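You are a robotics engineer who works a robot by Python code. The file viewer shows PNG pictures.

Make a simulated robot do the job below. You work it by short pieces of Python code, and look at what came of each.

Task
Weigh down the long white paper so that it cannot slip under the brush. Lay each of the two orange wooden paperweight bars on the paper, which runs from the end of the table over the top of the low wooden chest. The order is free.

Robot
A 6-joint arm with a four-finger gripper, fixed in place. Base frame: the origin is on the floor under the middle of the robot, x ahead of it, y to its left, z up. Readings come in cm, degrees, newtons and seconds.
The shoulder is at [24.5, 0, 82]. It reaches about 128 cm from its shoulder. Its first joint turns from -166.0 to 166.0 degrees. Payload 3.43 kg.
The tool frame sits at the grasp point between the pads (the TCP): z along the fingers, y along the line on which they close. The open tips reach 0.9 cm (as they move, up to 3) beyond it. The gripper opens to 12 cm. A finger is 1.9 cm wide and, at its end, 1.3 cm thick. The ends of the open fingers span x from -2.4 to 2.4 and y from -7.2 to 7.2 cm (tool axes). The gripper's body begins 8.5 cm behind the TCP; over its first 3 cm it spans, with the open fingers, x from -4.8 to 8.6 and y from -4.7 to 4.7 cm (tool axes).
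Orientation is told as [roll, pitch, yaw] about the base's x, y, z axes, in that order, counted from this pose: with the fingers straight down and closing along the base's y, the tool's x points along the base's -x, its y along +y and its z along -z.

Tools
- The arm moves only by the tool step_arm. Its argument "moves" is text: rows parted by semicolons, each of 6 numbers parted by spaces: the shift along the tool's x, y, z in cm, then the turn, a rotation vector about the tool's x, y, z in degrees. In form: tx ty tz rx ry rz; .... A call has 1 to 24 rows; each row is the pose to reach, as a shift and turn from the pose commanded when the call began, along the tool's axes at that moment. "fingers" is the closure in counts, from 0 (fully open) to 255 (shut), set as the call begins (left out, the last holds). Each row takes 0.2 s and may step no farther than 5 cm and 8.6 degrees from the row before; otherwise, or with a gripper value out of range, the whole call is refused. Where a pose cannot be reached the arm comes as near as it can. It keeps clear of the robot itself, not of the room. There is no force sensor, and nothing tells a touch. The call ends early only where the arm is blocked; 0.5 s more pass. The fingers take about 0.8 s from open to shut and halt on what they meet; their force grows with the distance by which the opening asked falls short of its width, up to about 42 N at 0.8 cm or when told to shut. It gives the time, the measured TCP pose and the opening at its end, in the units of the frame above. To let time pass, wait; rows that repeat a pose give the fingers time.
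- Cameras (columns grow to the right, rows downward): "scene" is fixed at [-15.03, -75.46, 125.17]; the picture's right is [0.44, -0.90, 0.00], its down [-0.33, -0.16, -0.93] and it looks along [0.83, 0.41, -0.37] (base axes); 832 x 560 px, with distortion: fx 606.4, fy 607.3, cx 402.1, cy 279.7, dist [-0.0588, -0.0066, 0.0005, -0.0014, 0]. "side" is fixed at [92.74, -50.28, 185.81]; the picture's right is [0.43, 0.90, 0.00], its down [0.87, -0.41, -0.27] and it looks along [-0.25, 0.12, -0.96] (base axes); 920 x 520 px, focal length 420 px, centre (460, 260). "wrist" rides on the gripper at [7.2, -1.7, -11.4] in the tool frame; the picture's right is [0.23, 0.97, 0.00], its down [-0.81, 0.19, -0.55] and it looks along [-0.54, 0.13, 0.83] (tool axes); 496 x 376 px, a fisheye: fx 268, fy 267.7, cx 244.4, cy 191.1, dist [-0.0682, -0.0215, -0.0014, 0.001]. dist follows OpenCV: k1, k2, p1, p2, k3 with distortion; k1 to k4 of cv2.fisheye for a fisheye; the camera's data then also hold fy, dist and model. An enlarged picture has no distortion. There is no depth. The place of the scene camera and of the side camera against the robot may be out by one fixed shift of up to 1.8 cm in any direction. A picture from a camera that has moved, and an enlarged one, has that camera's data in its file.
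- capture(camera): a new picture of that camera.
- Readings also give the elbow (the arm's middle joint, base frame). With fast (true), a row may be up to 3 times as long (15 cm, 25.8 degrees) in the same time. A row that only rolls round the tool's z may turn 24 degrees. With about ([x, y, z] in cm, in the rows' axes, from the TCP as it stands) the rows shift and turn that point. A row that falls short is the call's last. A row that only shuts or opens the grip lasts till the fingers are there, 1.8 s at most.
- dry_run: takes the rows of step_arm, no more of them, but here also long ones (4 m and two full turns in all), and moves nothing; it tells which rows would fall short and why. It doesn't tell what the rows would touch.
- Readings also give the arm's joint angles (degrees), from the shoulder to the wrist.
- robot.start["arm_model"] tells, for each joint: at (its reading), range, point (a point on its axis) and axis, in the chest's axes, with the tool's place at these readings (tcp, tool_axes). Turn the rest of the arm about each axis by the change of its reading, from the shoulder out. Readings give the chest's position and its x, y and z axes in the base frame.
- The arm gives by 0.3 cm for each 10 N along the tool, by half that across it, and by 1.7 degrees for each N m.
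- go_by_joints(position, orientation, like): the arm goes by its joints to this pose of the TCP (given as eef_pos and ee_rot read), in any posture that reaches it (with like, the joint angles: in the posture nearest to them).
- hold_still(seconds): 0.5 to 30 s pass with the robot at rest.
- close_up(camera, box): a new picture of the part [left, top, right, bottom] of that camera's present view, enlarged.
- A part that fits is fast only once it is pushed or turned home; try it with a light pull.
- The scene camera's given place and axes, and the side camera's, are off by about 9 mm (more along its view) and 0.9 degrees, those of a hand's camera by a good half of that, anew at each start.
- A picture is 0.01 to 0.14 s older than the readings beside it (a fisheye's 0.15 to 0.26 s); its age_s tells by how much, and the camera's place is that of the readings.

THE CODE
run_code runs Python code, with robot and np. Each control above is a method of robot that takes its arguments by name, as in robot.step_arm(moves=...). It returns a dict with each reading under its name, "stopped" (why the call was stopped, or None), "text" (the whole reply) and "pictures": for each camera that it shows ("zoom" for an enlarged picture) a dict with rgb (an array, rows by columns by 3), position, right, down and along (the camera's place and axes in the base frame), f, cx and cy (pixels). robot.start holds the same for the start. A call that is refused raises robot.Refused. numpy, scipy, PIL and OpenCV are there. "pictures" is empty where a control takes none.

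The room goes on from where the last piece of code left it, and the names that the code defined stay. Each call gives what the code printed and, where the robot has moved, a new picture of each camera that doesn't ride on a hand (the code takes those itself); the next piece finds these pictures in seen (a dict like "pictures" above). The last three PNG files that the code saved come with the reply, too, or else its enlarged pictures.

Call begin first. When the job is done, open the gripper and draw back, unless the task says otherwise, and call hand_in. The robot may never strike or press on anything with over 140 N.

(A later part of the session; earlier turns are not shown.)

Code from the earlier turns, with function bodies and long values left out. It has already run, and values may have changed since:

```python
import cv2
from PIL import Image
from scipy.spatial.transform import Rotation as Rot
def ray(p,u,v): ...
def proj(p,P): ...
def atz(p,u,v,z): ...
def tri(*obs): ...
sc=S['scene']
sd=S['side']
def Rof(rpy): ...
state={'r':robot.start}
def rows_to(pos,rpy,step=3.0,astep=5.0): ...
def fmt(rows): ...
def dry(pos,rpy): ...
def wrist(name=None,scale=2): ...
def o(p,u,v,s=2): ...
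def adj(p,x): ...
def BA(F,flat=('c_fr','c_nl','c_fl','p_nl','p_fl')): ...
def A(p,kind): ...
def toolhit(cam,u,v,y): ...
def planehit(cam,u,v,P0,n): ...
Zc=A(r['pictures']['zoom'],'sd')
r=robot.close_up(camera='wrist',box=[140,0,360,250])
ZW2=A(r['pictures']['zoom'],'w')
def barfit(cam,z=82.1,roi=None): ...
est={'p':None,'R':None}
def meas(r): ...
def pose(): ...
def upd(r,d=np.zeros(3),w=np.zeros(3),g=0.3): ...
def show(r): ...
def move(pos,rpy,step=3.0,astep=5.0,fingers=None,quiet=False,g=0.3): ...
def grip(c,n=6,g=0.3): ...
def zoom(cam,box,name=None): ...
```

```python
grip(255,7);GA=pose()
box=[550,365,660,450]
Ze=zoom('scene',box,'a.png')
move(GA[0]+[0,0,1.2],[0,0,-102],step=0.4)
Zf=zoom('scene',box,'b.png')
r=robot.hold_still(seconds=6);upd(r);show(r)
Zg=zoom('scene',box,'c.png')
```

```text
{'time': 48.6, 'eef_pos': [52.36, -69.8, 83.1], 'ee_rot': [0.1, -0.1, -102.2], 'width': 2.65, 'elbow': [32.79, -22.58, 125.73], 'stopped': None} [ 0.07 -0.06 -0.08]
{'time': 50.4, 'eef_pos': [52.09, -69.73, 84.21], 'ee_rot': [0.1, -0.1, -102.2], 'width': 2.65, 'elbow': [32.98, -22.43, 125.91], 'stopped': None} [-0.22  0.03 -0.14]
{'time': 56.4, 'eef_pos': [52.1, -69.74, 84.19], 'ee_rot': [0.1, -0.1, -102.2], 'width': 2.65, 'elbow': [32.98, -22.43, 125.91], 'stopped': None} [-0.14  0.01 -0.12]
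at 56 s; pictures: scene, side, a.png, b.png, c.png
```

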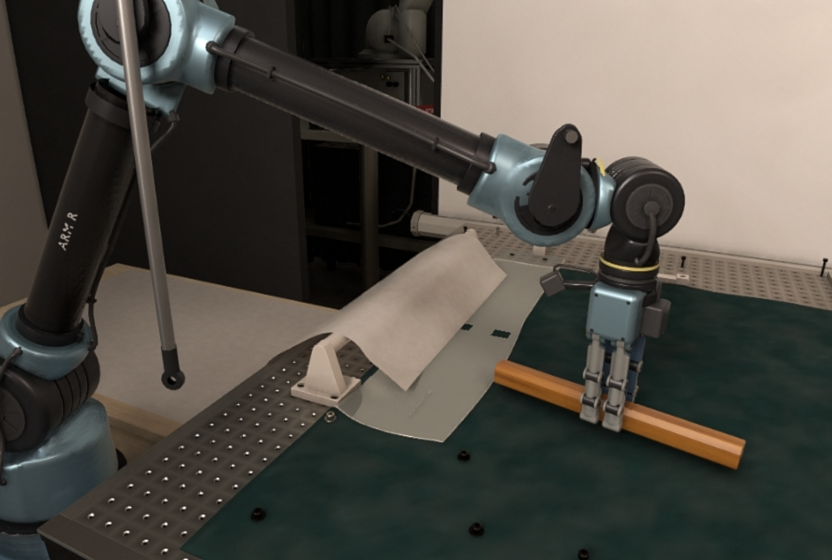

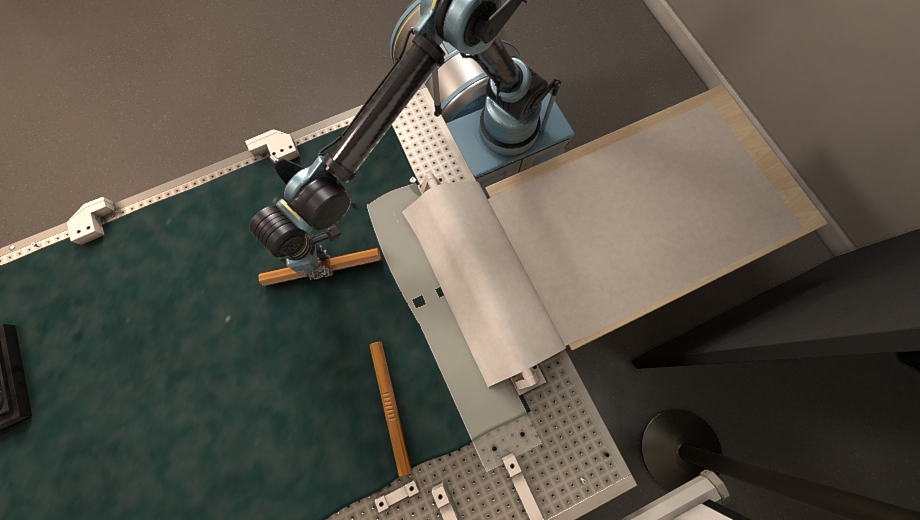

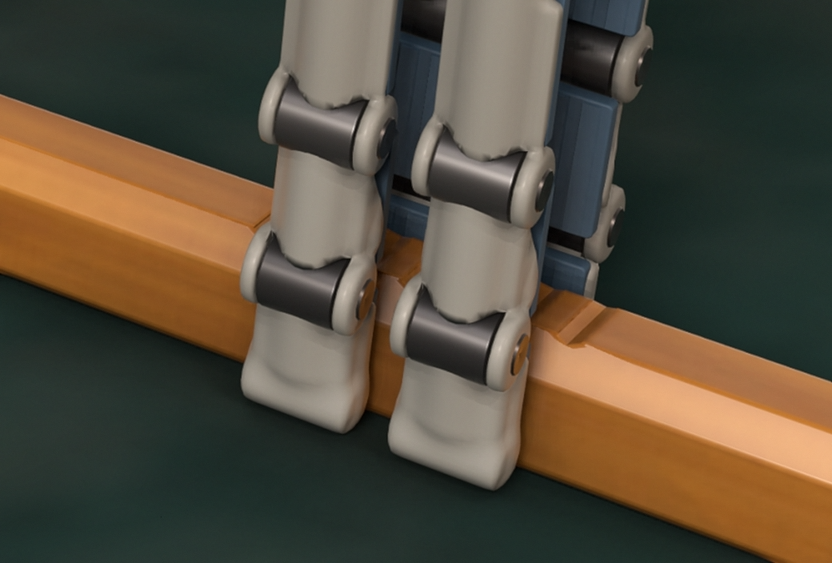

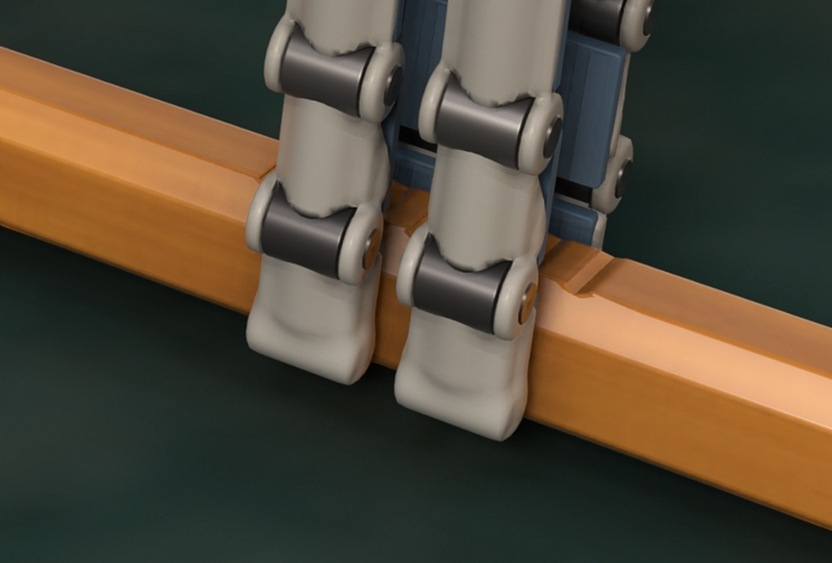

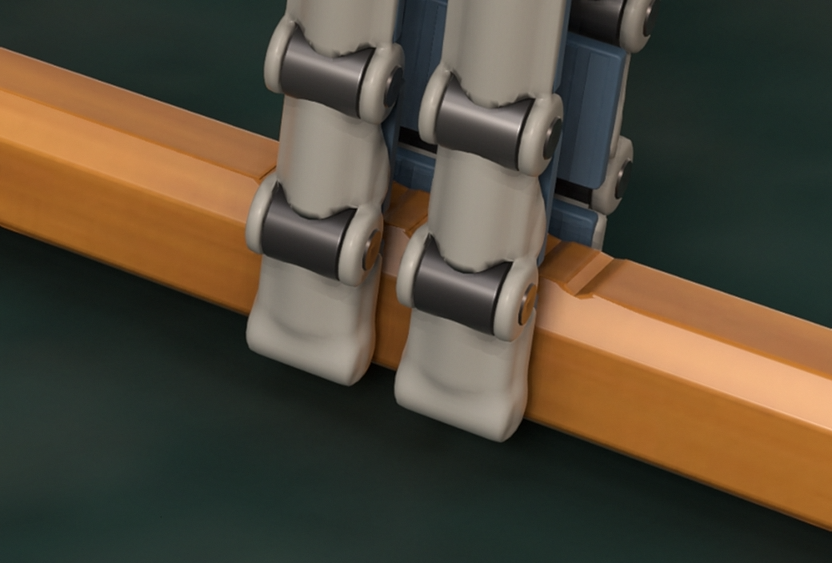

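```python
print('paper top',tri((A(sc,'sc'),325,333),(A(sd,'sd'),437,184)))
def mask(rgb):
    hsv=cv2.cvtColor(rgb,cv2.COLOR_RGB2HSV)
    return (hsv[...,0]>6)&(hsv[...,0]<25)&(hsv[...,1]>140)&(hsv[...,2]>50)
def barstat():
    w=wrist();m=mask(w['rgb']);m[:,:170]=0;m[:,370:]=0
    out=[]
    for v in (10,60,110):
        x=np.nonzero(m[v])[0];out.append((int(x.min()),int(x.max())) if len(x) else None)
    ys=np.nonzero(m.any(1))[0]
    return out,(int(ys.max()) if len(ys) else None)
print(barstat())
for z in (87,91,97):
    r=move([52.2,-69.75,z],[0,0,-102],step=0.8)
    print(barstat())
    if r['width']<2.3:break
W12=wrist('w1.png')
```

```text
paper top (array([ 46.3 , -34.16,  87.85]), [0.38, 0.38])
([(268, 330), (255, 316), (242, 301)], 314)
{'time': 58.0, 'eef_pos': [52.23, -69.84, 86.9], 'ee_rot': [0.1, -0.1, -102.2], 'width': 2.65, 'elbow': [32.38, -21.33, 126.48], 'stopped': None} [ 0.03 -0.09 -0.1 ]
([(268, 329), (255, 315), (244, 300)], 314)
{'time': 60.2, 'eef_pos': [52.24, -69.79, 90.97], 'ee_rot': [0.0, -0.2, -101.8], 'width': 2.65, 'elbow': [32.12, -20.21, 126.7], 'stopped': None} [ 0.04 -0.04 -0.03]
([(269, 329), (255, 315), (244, 300)], 314)
{'time': 62.7, 'eef_pos': [52.24, -69.68, 97.12], 'ee_rot': [0.0, -0.2, -101.8], 'width': 2.65, 'elbow': [31.64, -19.16, 127.29], 'stopped': None} [0.04 0.07 0.12]
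([(269, 329), (256, 315), (244, 299)], 314)
at 63 s; pictures: scene, side, w1.png
```

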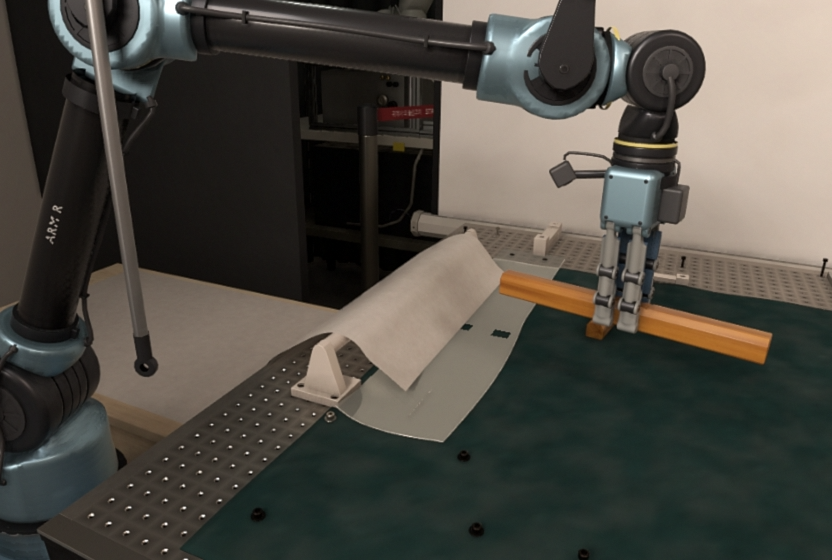

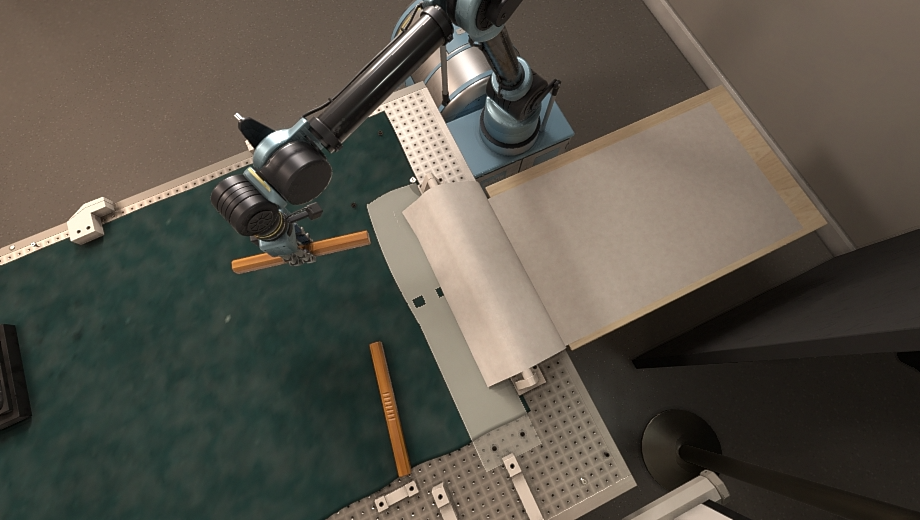

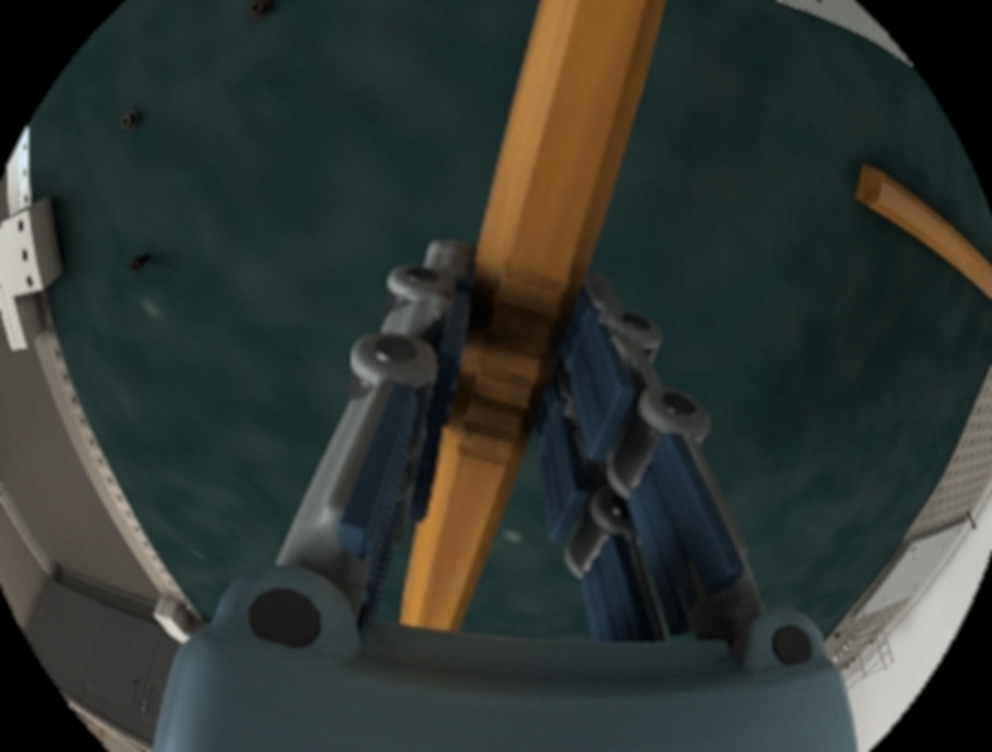

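```python
def carry(wps,step=1.6,astep=3.0):
    for p,y in wps:
        r=move(p,[0,0,y],step=step,astep=astep);print(barstat())
        if r['width']<2.3 or r['stopped']: print('ABORT');break
carry([([66,-52,97],-58),([72,-28,97],-20),([72,0,95],0),([71.5,18,78],0),([71.5,52,72],0)])
W13=wrist('w1.png')
```

```text
{'time': 66.8, 'eef_pos': [65.9, -52.13, 97.26], 'ee_rot': [0.0, 0.1, -58.3], 'width': 2.65, 'elbow': [31.98, -9.7, 130.02], 'stopped': None} [-0.1  -0.13  0.26]
([(270, 328), (257, 308), (244, 293)], 311)
{'time': 70.9, 'eef_pos': [71.83, -28.15, 97.14], 'ee_rot': [0.5, 0.0, -20.1], 'width': 2.65, 'elbow': [24.92, -0.39, 131.77], 'stopped': None} [-0.17 -0.15  0.14]
([(270, 325), (257, 309), (244, 299)], 309)
{'time': 75.6, 'eef_pos': [71.97, 0.09, 95.09], 'ee_rot': [0.1, -0.1, 0.0], 'width': 2.65, 'elbow': [17.51, -0.16, 131.39], 'stopped': None} [-0.03  0.09  0.09]
([(270, 326), (257, 313), (245, 298)], 313)
{'time': 80.0, 'eef_pos': [71.42, 18.06, 78.03], 'ee_rot': [0.1, 0.0, 0.0], 'width': 2.65, 'elbow': [29.21, 1.61, 131.78], 'stopped': None} [-0.08  0.06  0.03]
([(271, 322), (257, 308), (245, 293)], 313)
{'time': 86.3, 'eef_pos': [71.36, 52.03, 72.07], 'ee_rot': [0.1, 0.0, 0.0], 'width': 2.65, 'elbow': [40.93, 18.5, 125.22], 'stopped': None} [-0.14  0.03  0.07]
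([(271, 327), (257, 313), (245, 298)], 313)
at 86 s; pictures: scene, side, w1.png
```

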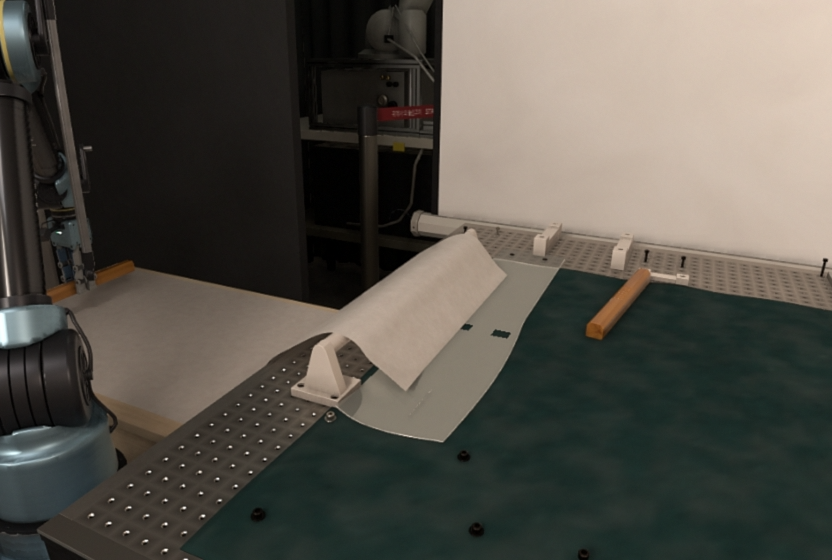

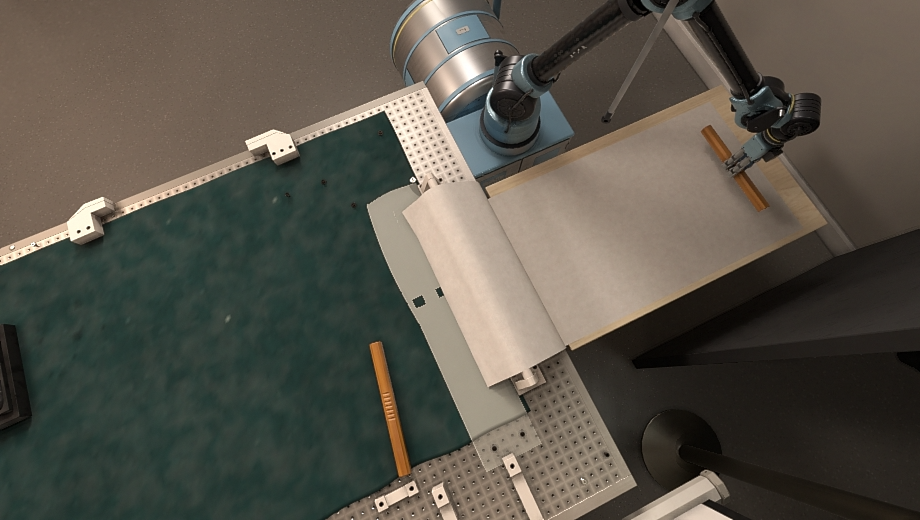

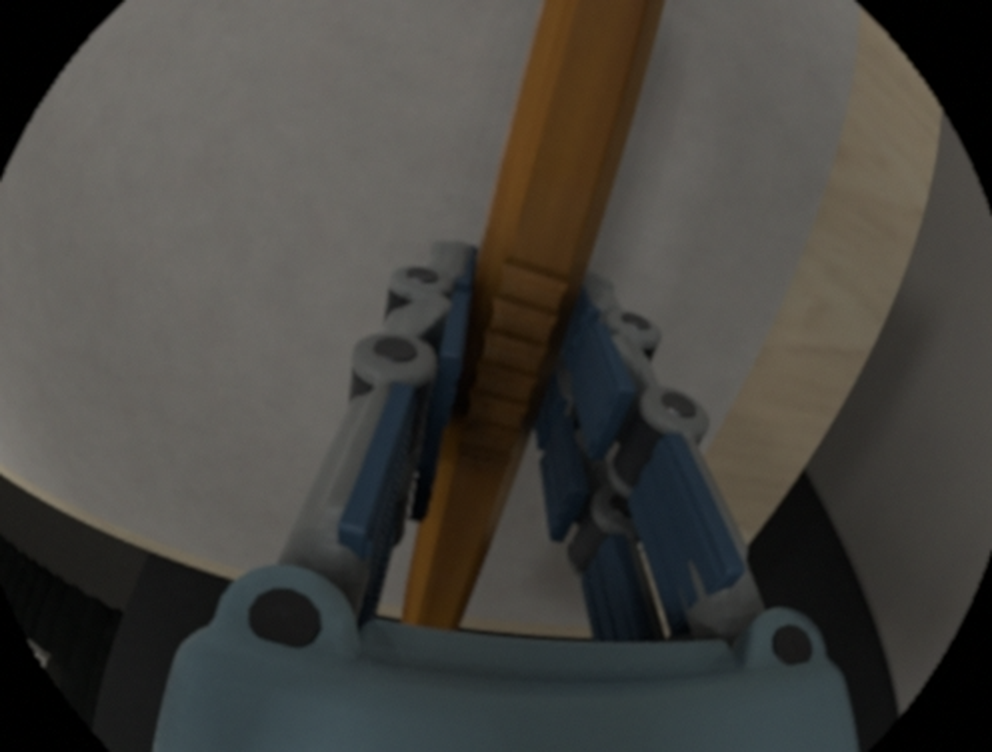

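```python
def cen(z):
    m=mask(z['rgb']);nn,lab,st,c=cv2.connectedComponentsWithStats(m.astype(np.uint8))
    if nn<2:return None
    k=1+np.argmax(st[1:,4]);return st[k].tolist(),c[k].round(1).tolist()
move([71.5,53,69],[0,0,0],step=0.8)
box=[70,240,170,310]
for z in (68.4,68.0,67.7):
    move([71.5,53,z],[0,0,0],step=0.3,g=0.15)
    Z=zoom('scene',box,'a.png');print(cen(Z))
Z=zoom('side',[670,100,810,230],'b.png');wrist('w1.png')
```

```text
{'time': 88.0, 'eef_pos': [71.28, 52.76, 69.16], 'ee_rot': [0.1, 0.0, 0.0], 'width': 2.65, 'elbow': [42.04, 20.55, 123.75], 'stopped': None} [-0.22 -0.24  0.16]
{'time': 89.2, 'eef_pos': [71.44, 53.05, 68.34], 'ee_rot': [0.1, 0.0, 0.0], 'width': 2.65, 'elbow': [42.36, 20.93, 123.61], 'stopped': None} [-0.06  0.05 -0.06]
([203, 264, 335, 210, 33287], [370.4, 361.3])
{'time': 90.3, 'eef_pos': [71.45, 53.09, 68.0], 'ee_rot': [0.1, 0.0, 0.0], 'width': 2.65, 'elbow': [42.8, 20.94, 123.56], 'stopped': None} [-0.05  0.09  0.  ]
([203, 273, 335, 210, 33232], [370.9, 370.1])
{'time': 91.2, 'eef_pos': [71.38, 53.15, 67.79], 'ee_rot': [0.1, -0.1, 0.0], 'width': 2.65, 'elbow': [42.67, 20.95, 123.29], 'stopped': None} [-0.12  0.15  0.09]
([205, 282, 334, 211, 33244], [372.2, 380.0])
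at 91 s; pictures: scene, side, a.png, b.png, w1.png
```

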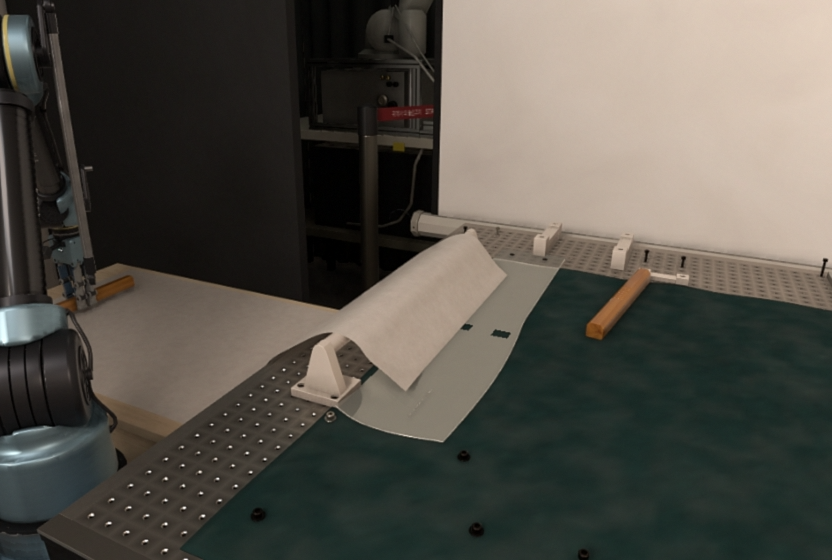

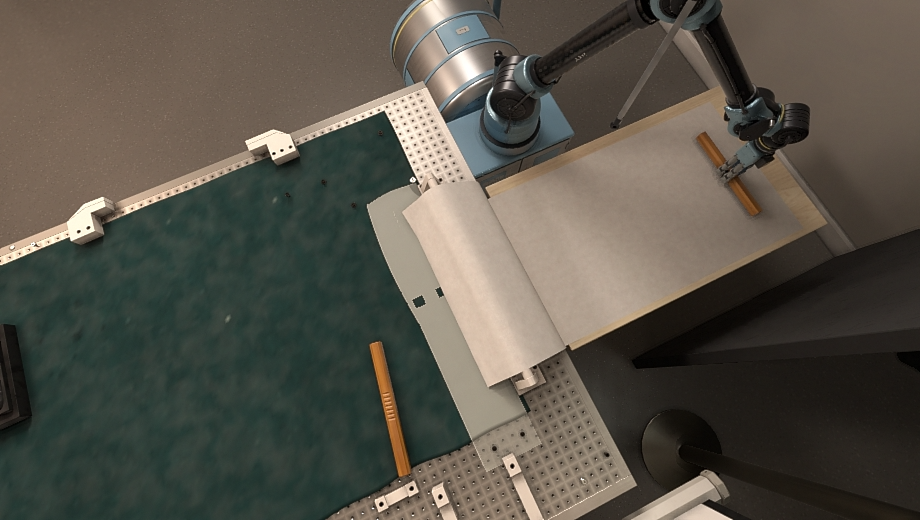

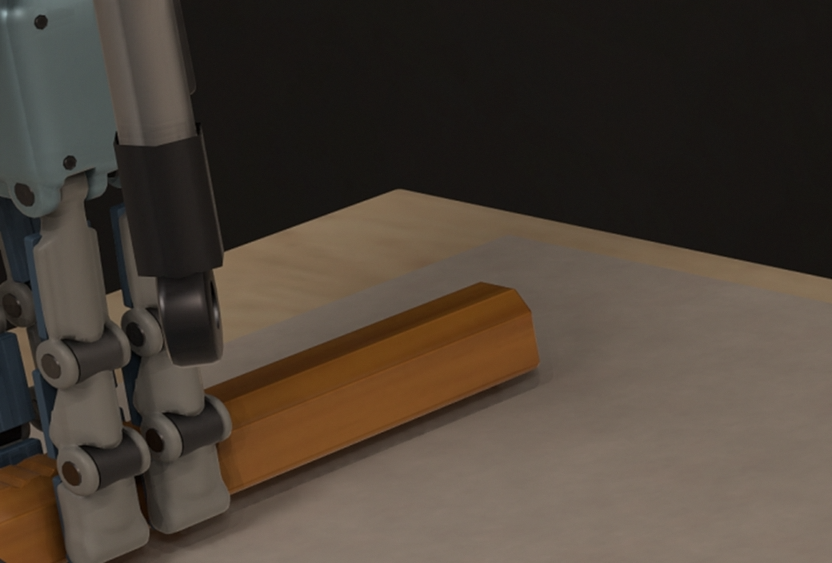

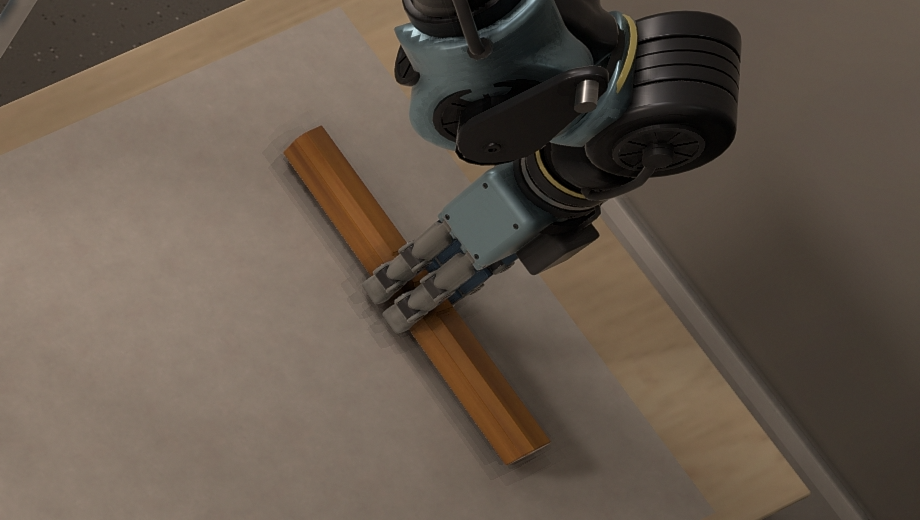

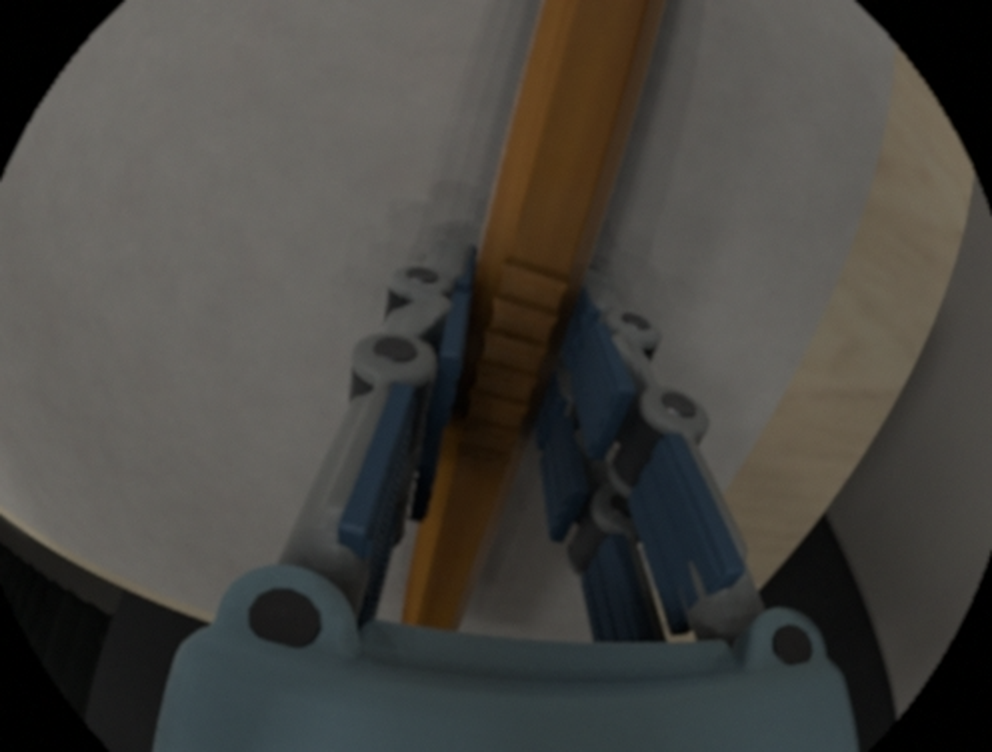

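```python
def down(dz):
    p,R=pose();d=R.T@np.array([0,0,-dz])
    r=robot.step_arm(moves=fmt([np.r_[d*.5,0,0,0],np.r_[d,0,0,0]]));upd(r,d,g=0);show(r);return r
prev=cen(Z:=zoom('scene',box))[1][1]
for i in range(7):
    r=down(0.2);Z=zoom('scene',box,'a.png');c=cen(Z);print(est['p'].round(2),c,round(c[1][1]-prev,1))
    if c[1][1]-prev<2 or r['stopped']:break
    prev=c[1][1]
Z=zoom('side',[670,100,810,230],'b.png')
```

```text
{'time': 91.8, 'eef_pos': [71.43, 53.03, 67.51], 'ee_rot': [0.1, 0.0, 0.0], 'width': 2.65, 'elbow': [42.54, 21.44, 123.25], 'stopped': None} [-0.05  0.01 -0.  ]
[71.48 53.02 67.51] ([207, 287, 334, 211, 33322], [374.4, 385.0]) 5.0
{'time': 92.7, 'eef_pos': [71.52, 52.99, 67.47], 'ee_rot': [0.1, -0.1, 0.0], 'width': 2.65, 'elbow': [42.54, 21.44, 123.25], 'stopped': None} [ 0.04 -0.03  0.16]
[71.48 53.02 67.31] ([209, 292, 333, 211, 33356], [375.9, 389.5]) 4.5
{'time': 93.4, 'eef_pos': [71.47, 53.01, 67.29], 'ee_rot': [0.1, -0.1, 0.0], 'width': 2.65, 'elbow': [42.75, 21.14, 123.0], 'stopped': None} [-0.01 -0.01  0.18]
[71.48 53.02 67.11] ([209, 299, 334, 212, 33328], [376.1, 397.1]) 7.6
{'time': 94.0, 'eef_pos': [71.49, 53.04, 67.02], 'ee_rot': [0.1, 0.0, 0.0], 'width': 2.65, 'elbow': [42.96, 20.95, 122.95], 'stopped': None} [0.01 0.02 0.11]
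[71.48 53.02 66.91] ([210, 303, 334, 212, 33332], [376.8, 401.1]) 4.0
{'time': 94.7, 'eef_pos': [71.51, 53.0, 67.01], 'ee_rot': [0.1, 0.0, 0.0], 'width': 2.65, 'elbow': [43.0, 21.2, 123.35], 'stopped': None} [ 0.03 -0.02  0.3 ]
[71.48 53.02 66.71] ([211, 303, 334, 212, 33310], [378.3, 401.3]) 0.2
at 95 s; pictures: scene, side, a.png, b.png
```

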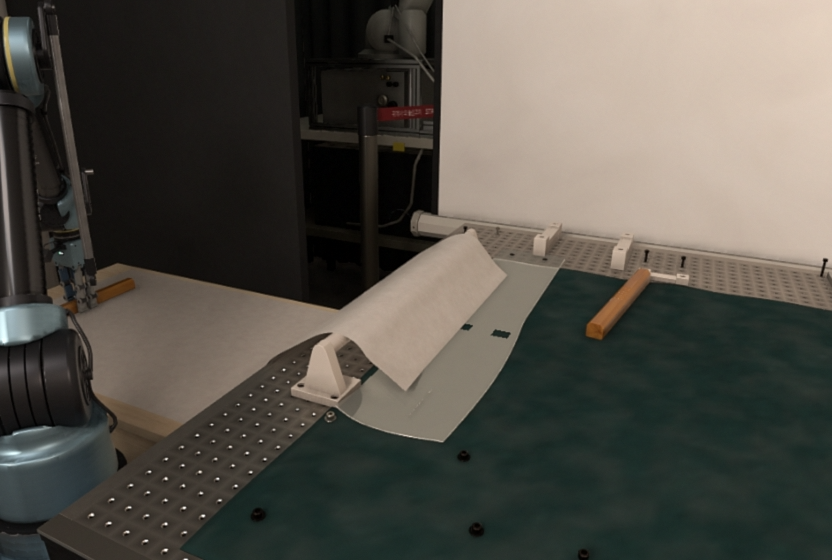

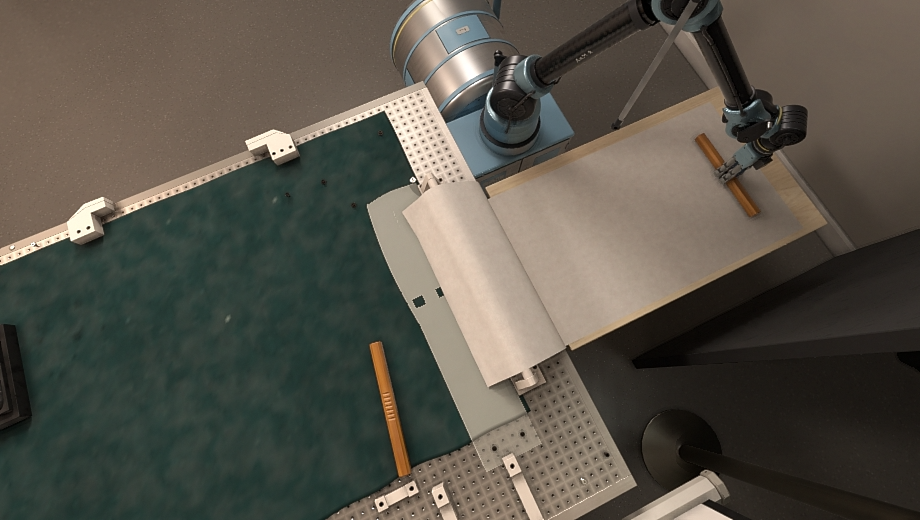

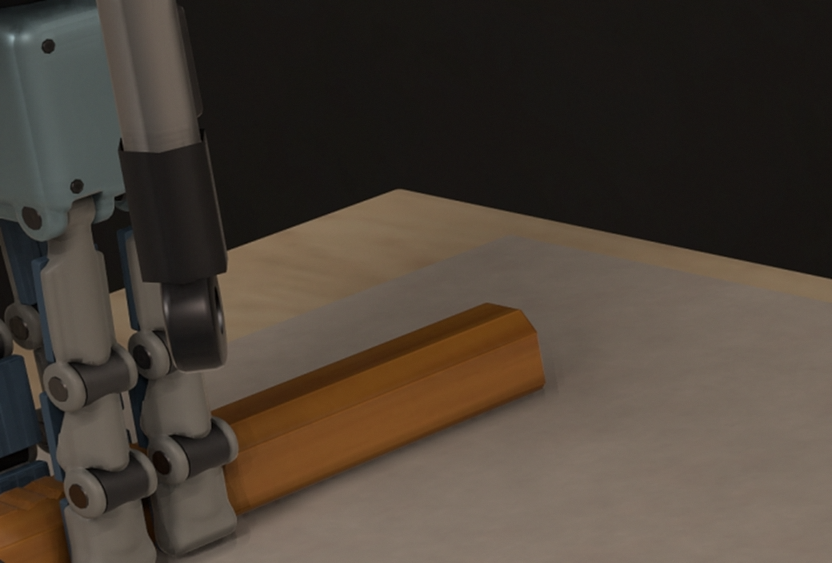

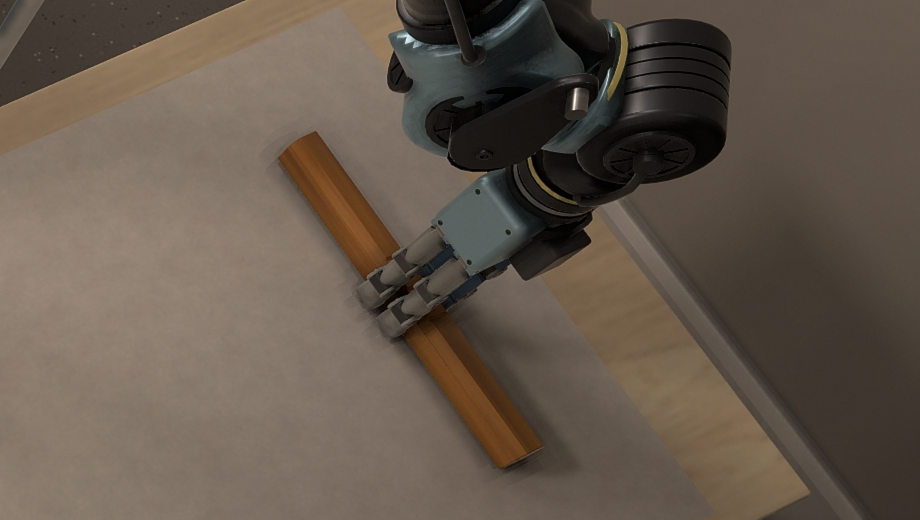

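```python
down(-0.25)
grip(175,5);grip(120,4)
move([71.5,53,72],[0,0,0],step=1.2)
move([71.5,45,92],[0,0,0],step=3)
zoom('side',[640,90,830,240],'a.png');wrist('w1.png')
```

```text
{'time': 95.6, 'eef_pos': [71.5, 53.04, 67.01], 'ee_rot': [0.0, -0.1, 0.0], 'width': 2.65, 'elbow': [42.74, 21.1, 123.2], 'stopped': None} [0.02 0.02 0.05]
{'time': 101.5, 'eef_pos': [71.56, 52.9, 67.18], 'ee_rot': [0.1, 0.0, 0.0], 'width': 3.75, 'elbow': [43.09, 21.57, 123.04], 'stopped': None} [ 0.08 -0.12  0.22]
{'time': 102.7, 'eef_pos': [71.51, 53.17, 66.95], 'ee_rot': [0.2, 0.0, 0.1], 'width': 6.35, 'elbow': [43.09, 21.57, 123.04], 'stopped': None} [ 0.    0.18 -0.08]
{'time': 104.6, 'eef_pos': [71.62, 52.9, 72.0], 'ee_rot': [0.2, 0.0, 0.1], 'width': 6.35, 'elbow': [41.25, 19.26, 124.75], 'stopped': None} [ 0.12 -0.1  -0.  ]
{'time': 107.3, 'eef_pos': [71.38, 45.12, 92.11], 'ee_rot': [-0.3, -0.1, 0.0], 'width': 6.35, 'elbow': [32.8, 8.28, 130.44], 'stopped': None} [-0.12  0.12  0.11]
at 107 s; pictures: scene, side, a.png, w1.png
```

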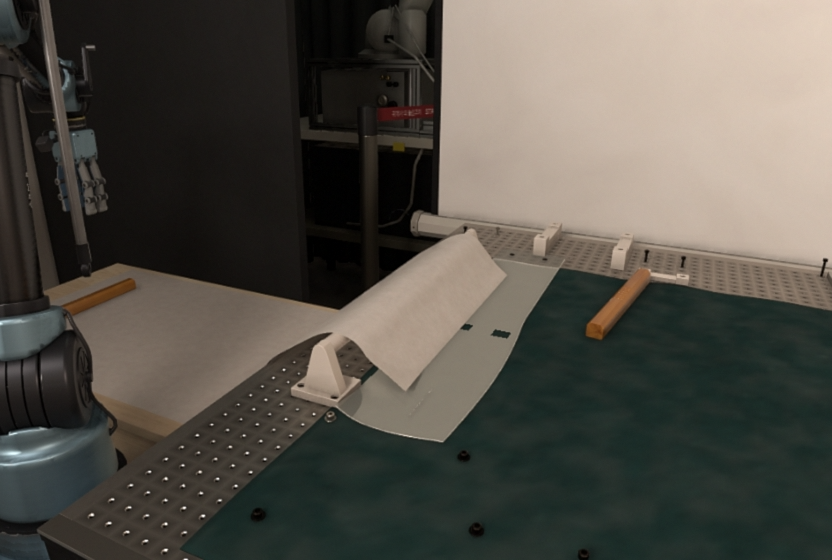

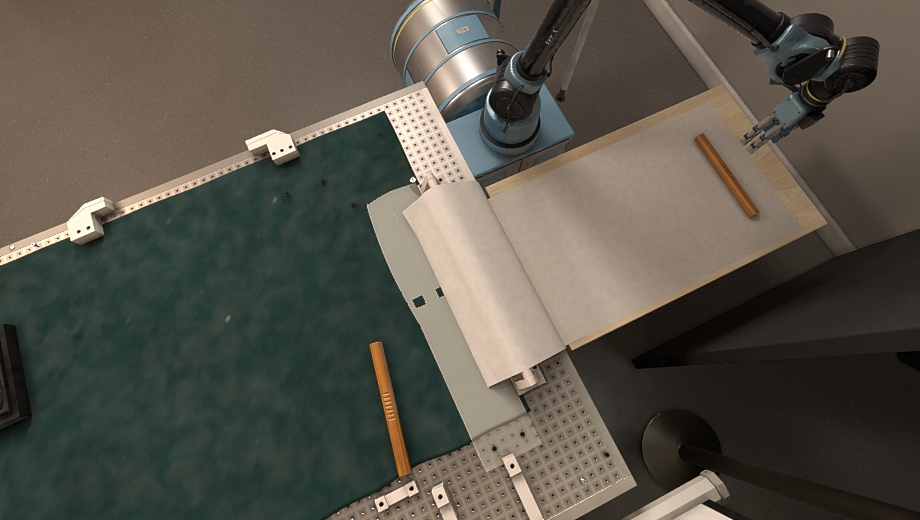

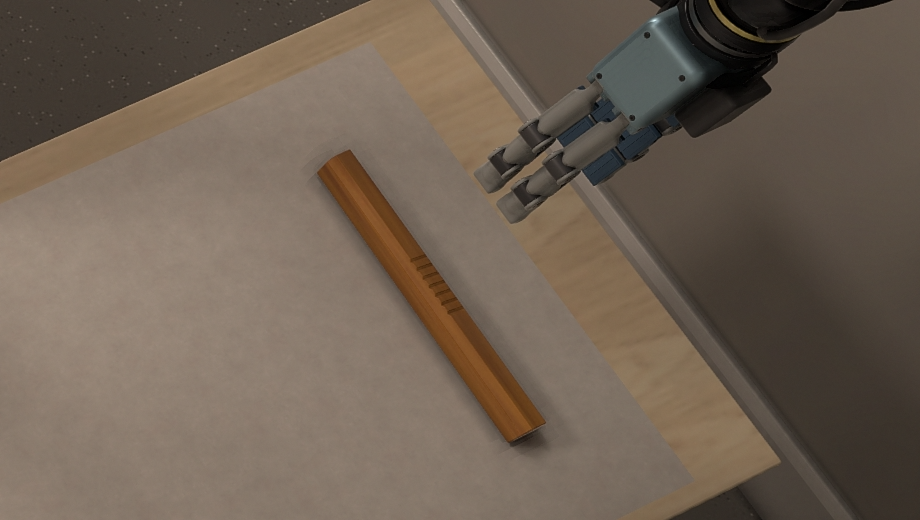

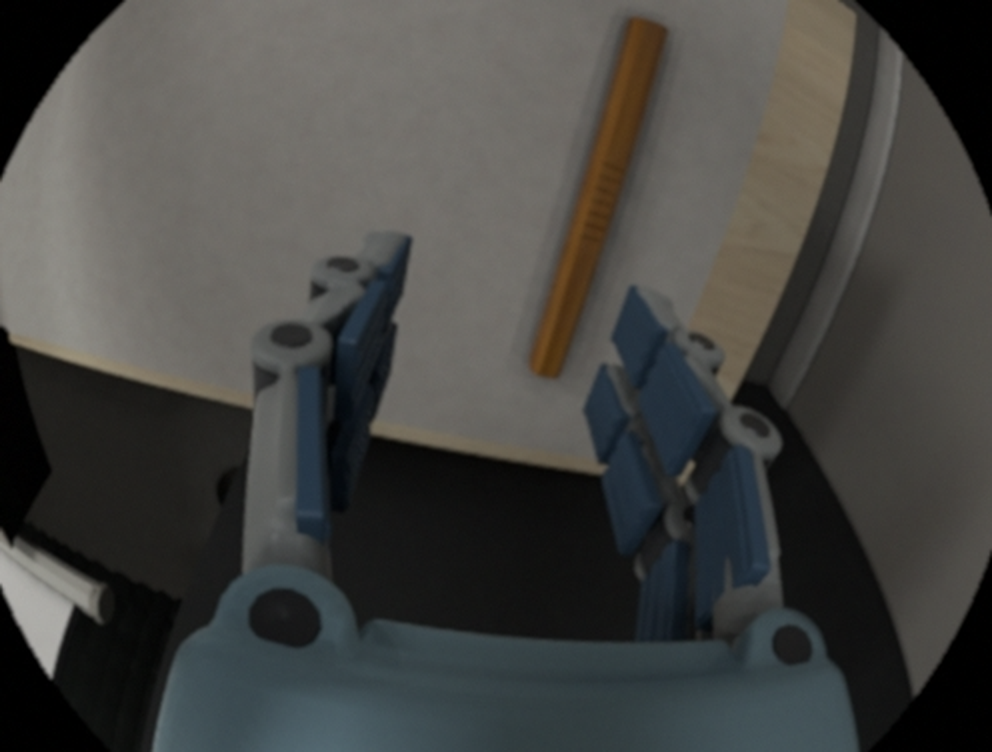

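```python
def rodtip(pos,rpy):
    R=Rof(rpy);wc=np.array(pos,float)-24.3*R[:,2]
    v=wc[:2]-[24.5,0];r=np.linalg.norm(v);e=v/r;x=r-10.5;z=wc[2]+0.7-82;d=np.hypot(x,z)
    a=np.arccos((49.7**2+d*d-45**2)/(2*49.7*d))+np.arctan2(z,x)
    el=np.r_[np.array([24.5,0])+49.7*np.cos(a)*e,82+49.7*np.sin(a)]
    return el.round(1),(el+np.r_[1.7*e+6.5*np.array([e[1],-e[0]]),-38.8]).round(1)
print(rodtip([52.36,-69.8,83.1],[0,0,-102]),rodtip([71.5,53,67],[0,0,0]))
for P,rpy in [([91,-67.4,83.1],[0,0,-10]),([79.5,-65.1,83.4],[0,0,-10]),([79.5,-65.1,83.4],[0,-12,-10]),([79.5,-65.1,90],[0,-12,-10]),([72,-60,98],[0,-12,-10])]: print(P,rpy,rodtip(P,rpy),Rof(rpy)[:,2].round(2))
move([72,0,100],[0,0,0],step=3.5)
move([72,-40,100],[0,0,-10],step=3.5)
move([75,-62,97],[0,-12,-10],step=2.5)
W14=wrist('w1.png')
ZB=zoom('wrist',[130,40,370,320],'a.png');print(barfit(ZB))
ZS=zoom('side',[310,325,470,500],'b.png');print(barfit(ZS))
```

```text
(array([ 33.1, -21.7, 125.9]), array([ 27.7, -25.6,  87.1])) (array([ 43. ,  20.8, 123.2]), array([49. , 17.8, 84.4]))
[91, -67.4, 83.1] [0, 0, -10] (array([ 52.2, -28. , 112.3]), array([ 48.7, -33.8,  73.5])) [ 0.  0. -1.]
[79.5, -65.1, 83.4] [0, 0, -10] (array([ 44.8, -24. , 120.5]), array([ 40.9, -29.5,  81.7])) [ 0.  0. -1.]
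[79.5, -65.1, 83.4] [0, -12, -10] (array([ 42. , -22.4, 122.8]), array([ 37.9, -27.8,  84. ])) [ 0.2  -0.04 -0.98]
[79.5, -65.1, 90] [0, -12, -10] (array([ 41. , -21.2, 123.8]), array([ 36.9, -26.5,  85. ])) [ 0.2  -0.04 -0.98]
[72, -60, 98] [0, -12, -10] (array([ 34.8, -14.4, 128.4]), array([ 30.6, -19.6,  89.6])) [ 0.2  -0.04 -0.98]
{'time': 111.1, 'eef_pos': [72.17, 0.04, 100.03], 'ee_rot': [-0.3, -0.1, 0.0], 'width': 6.35, 'elbow': [16.79, 0.11, 131.49], 'stopped': None} [0.17 0.04 0.03]
{'time': 114.4, 'eef_pos': [72.11, -39.95, 100.31], 'ee_rot': [0.2, 0.0, -9.7], 'width': 6.35, 'elbow': [29.8, -4.22, 131.47], 'stopped': None} [0.11 0.05 0.31]
{'time': 117.2, 'eef_pos': [75.08, -61.88, 97.1], 'ee_rot': [-0.3, -11.9, -9.9], 'width': 6.35, 'elbow': [36.98, -17.06, 126.89], 'stopped': None} [0.08 0.12 0.1 ]
((90.9640884399414, -66.3913345336914), (2.8878331184387207, 32.01275634765625), 81.08657836914062)
((91.0242919921875, -67.00382232666016), (2.9247610569000244, 30.56624984741211), 81.07832336425781)
at 117 s; pictures: scene, side, w1.png, a.png, b.png
```

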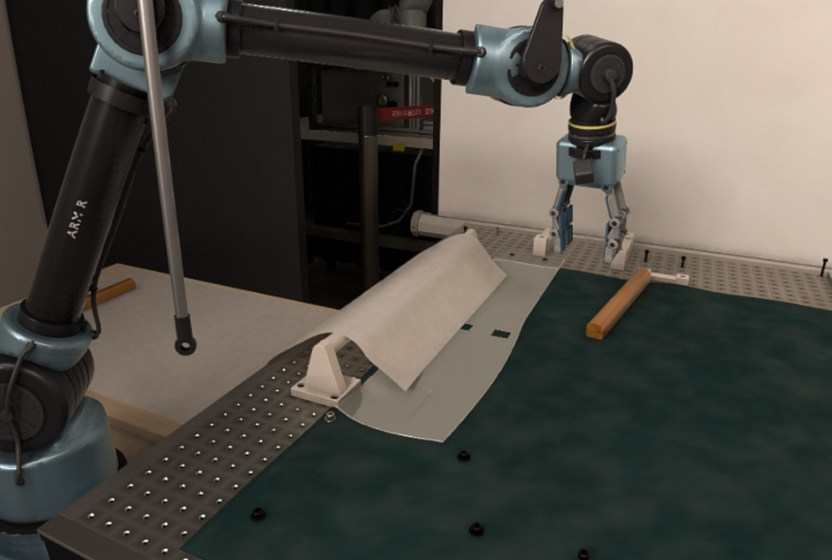

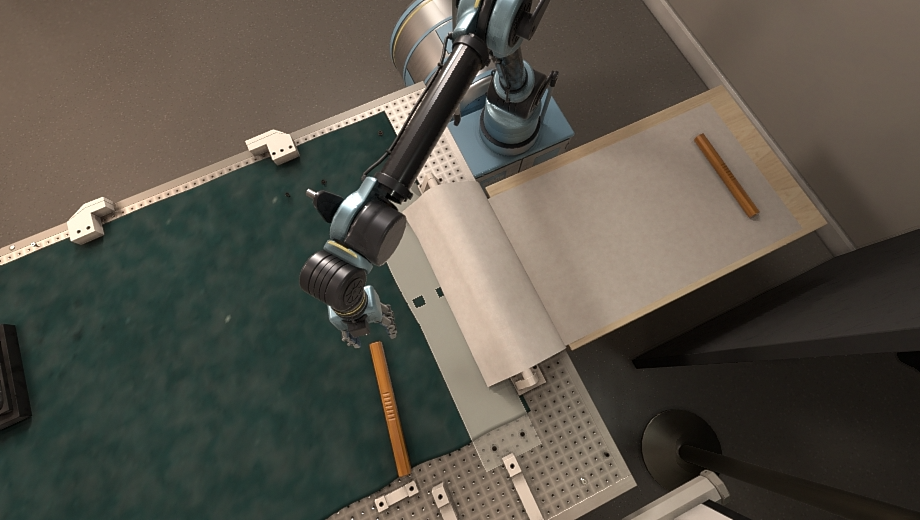

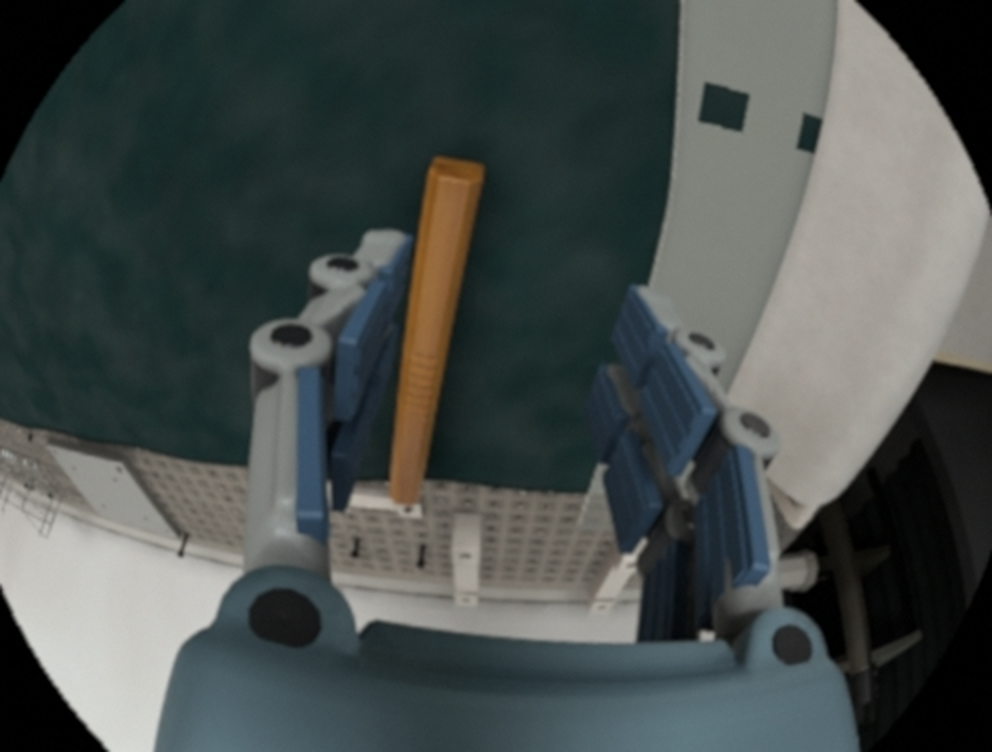

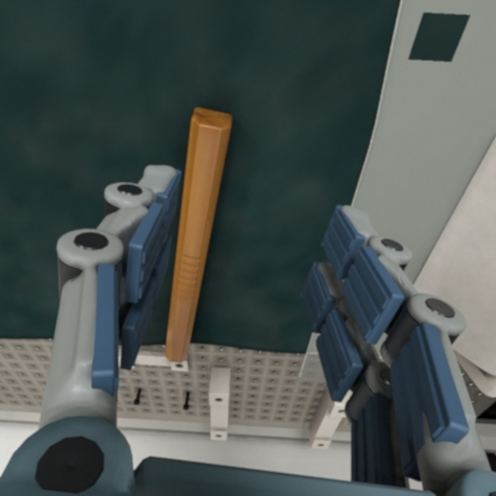

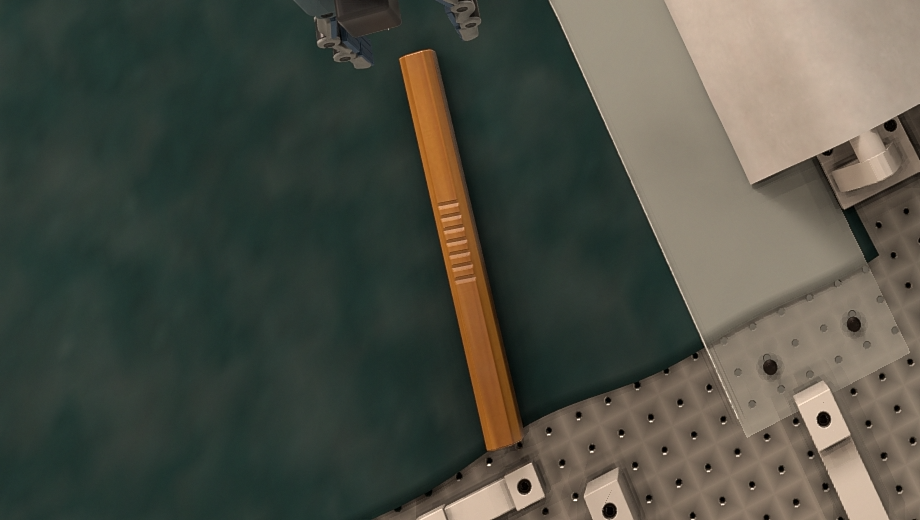

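```python
move([78.9,-64.75,87.5],[0,-12,-8.9],step=1.8)
wrist('w1.png')
Za=zoom('scene',[150,300,400,450],'a.png');Zb=zoom('side',[390,100,510,220],'b.png')
```

```text
{'time': 119.3, 'eef_pos': [78.92, -64.86, 87.66], 'ee_rot': [0.0, -12.0, -9.0], 'width': 6.35, 'elbow': [40.89, -22.04, 123.86], 'stopped': None} [ 0.02 -0.11  0.16]
at 119 s; pictures: scene, side, w1.png, a.png, b.png
```

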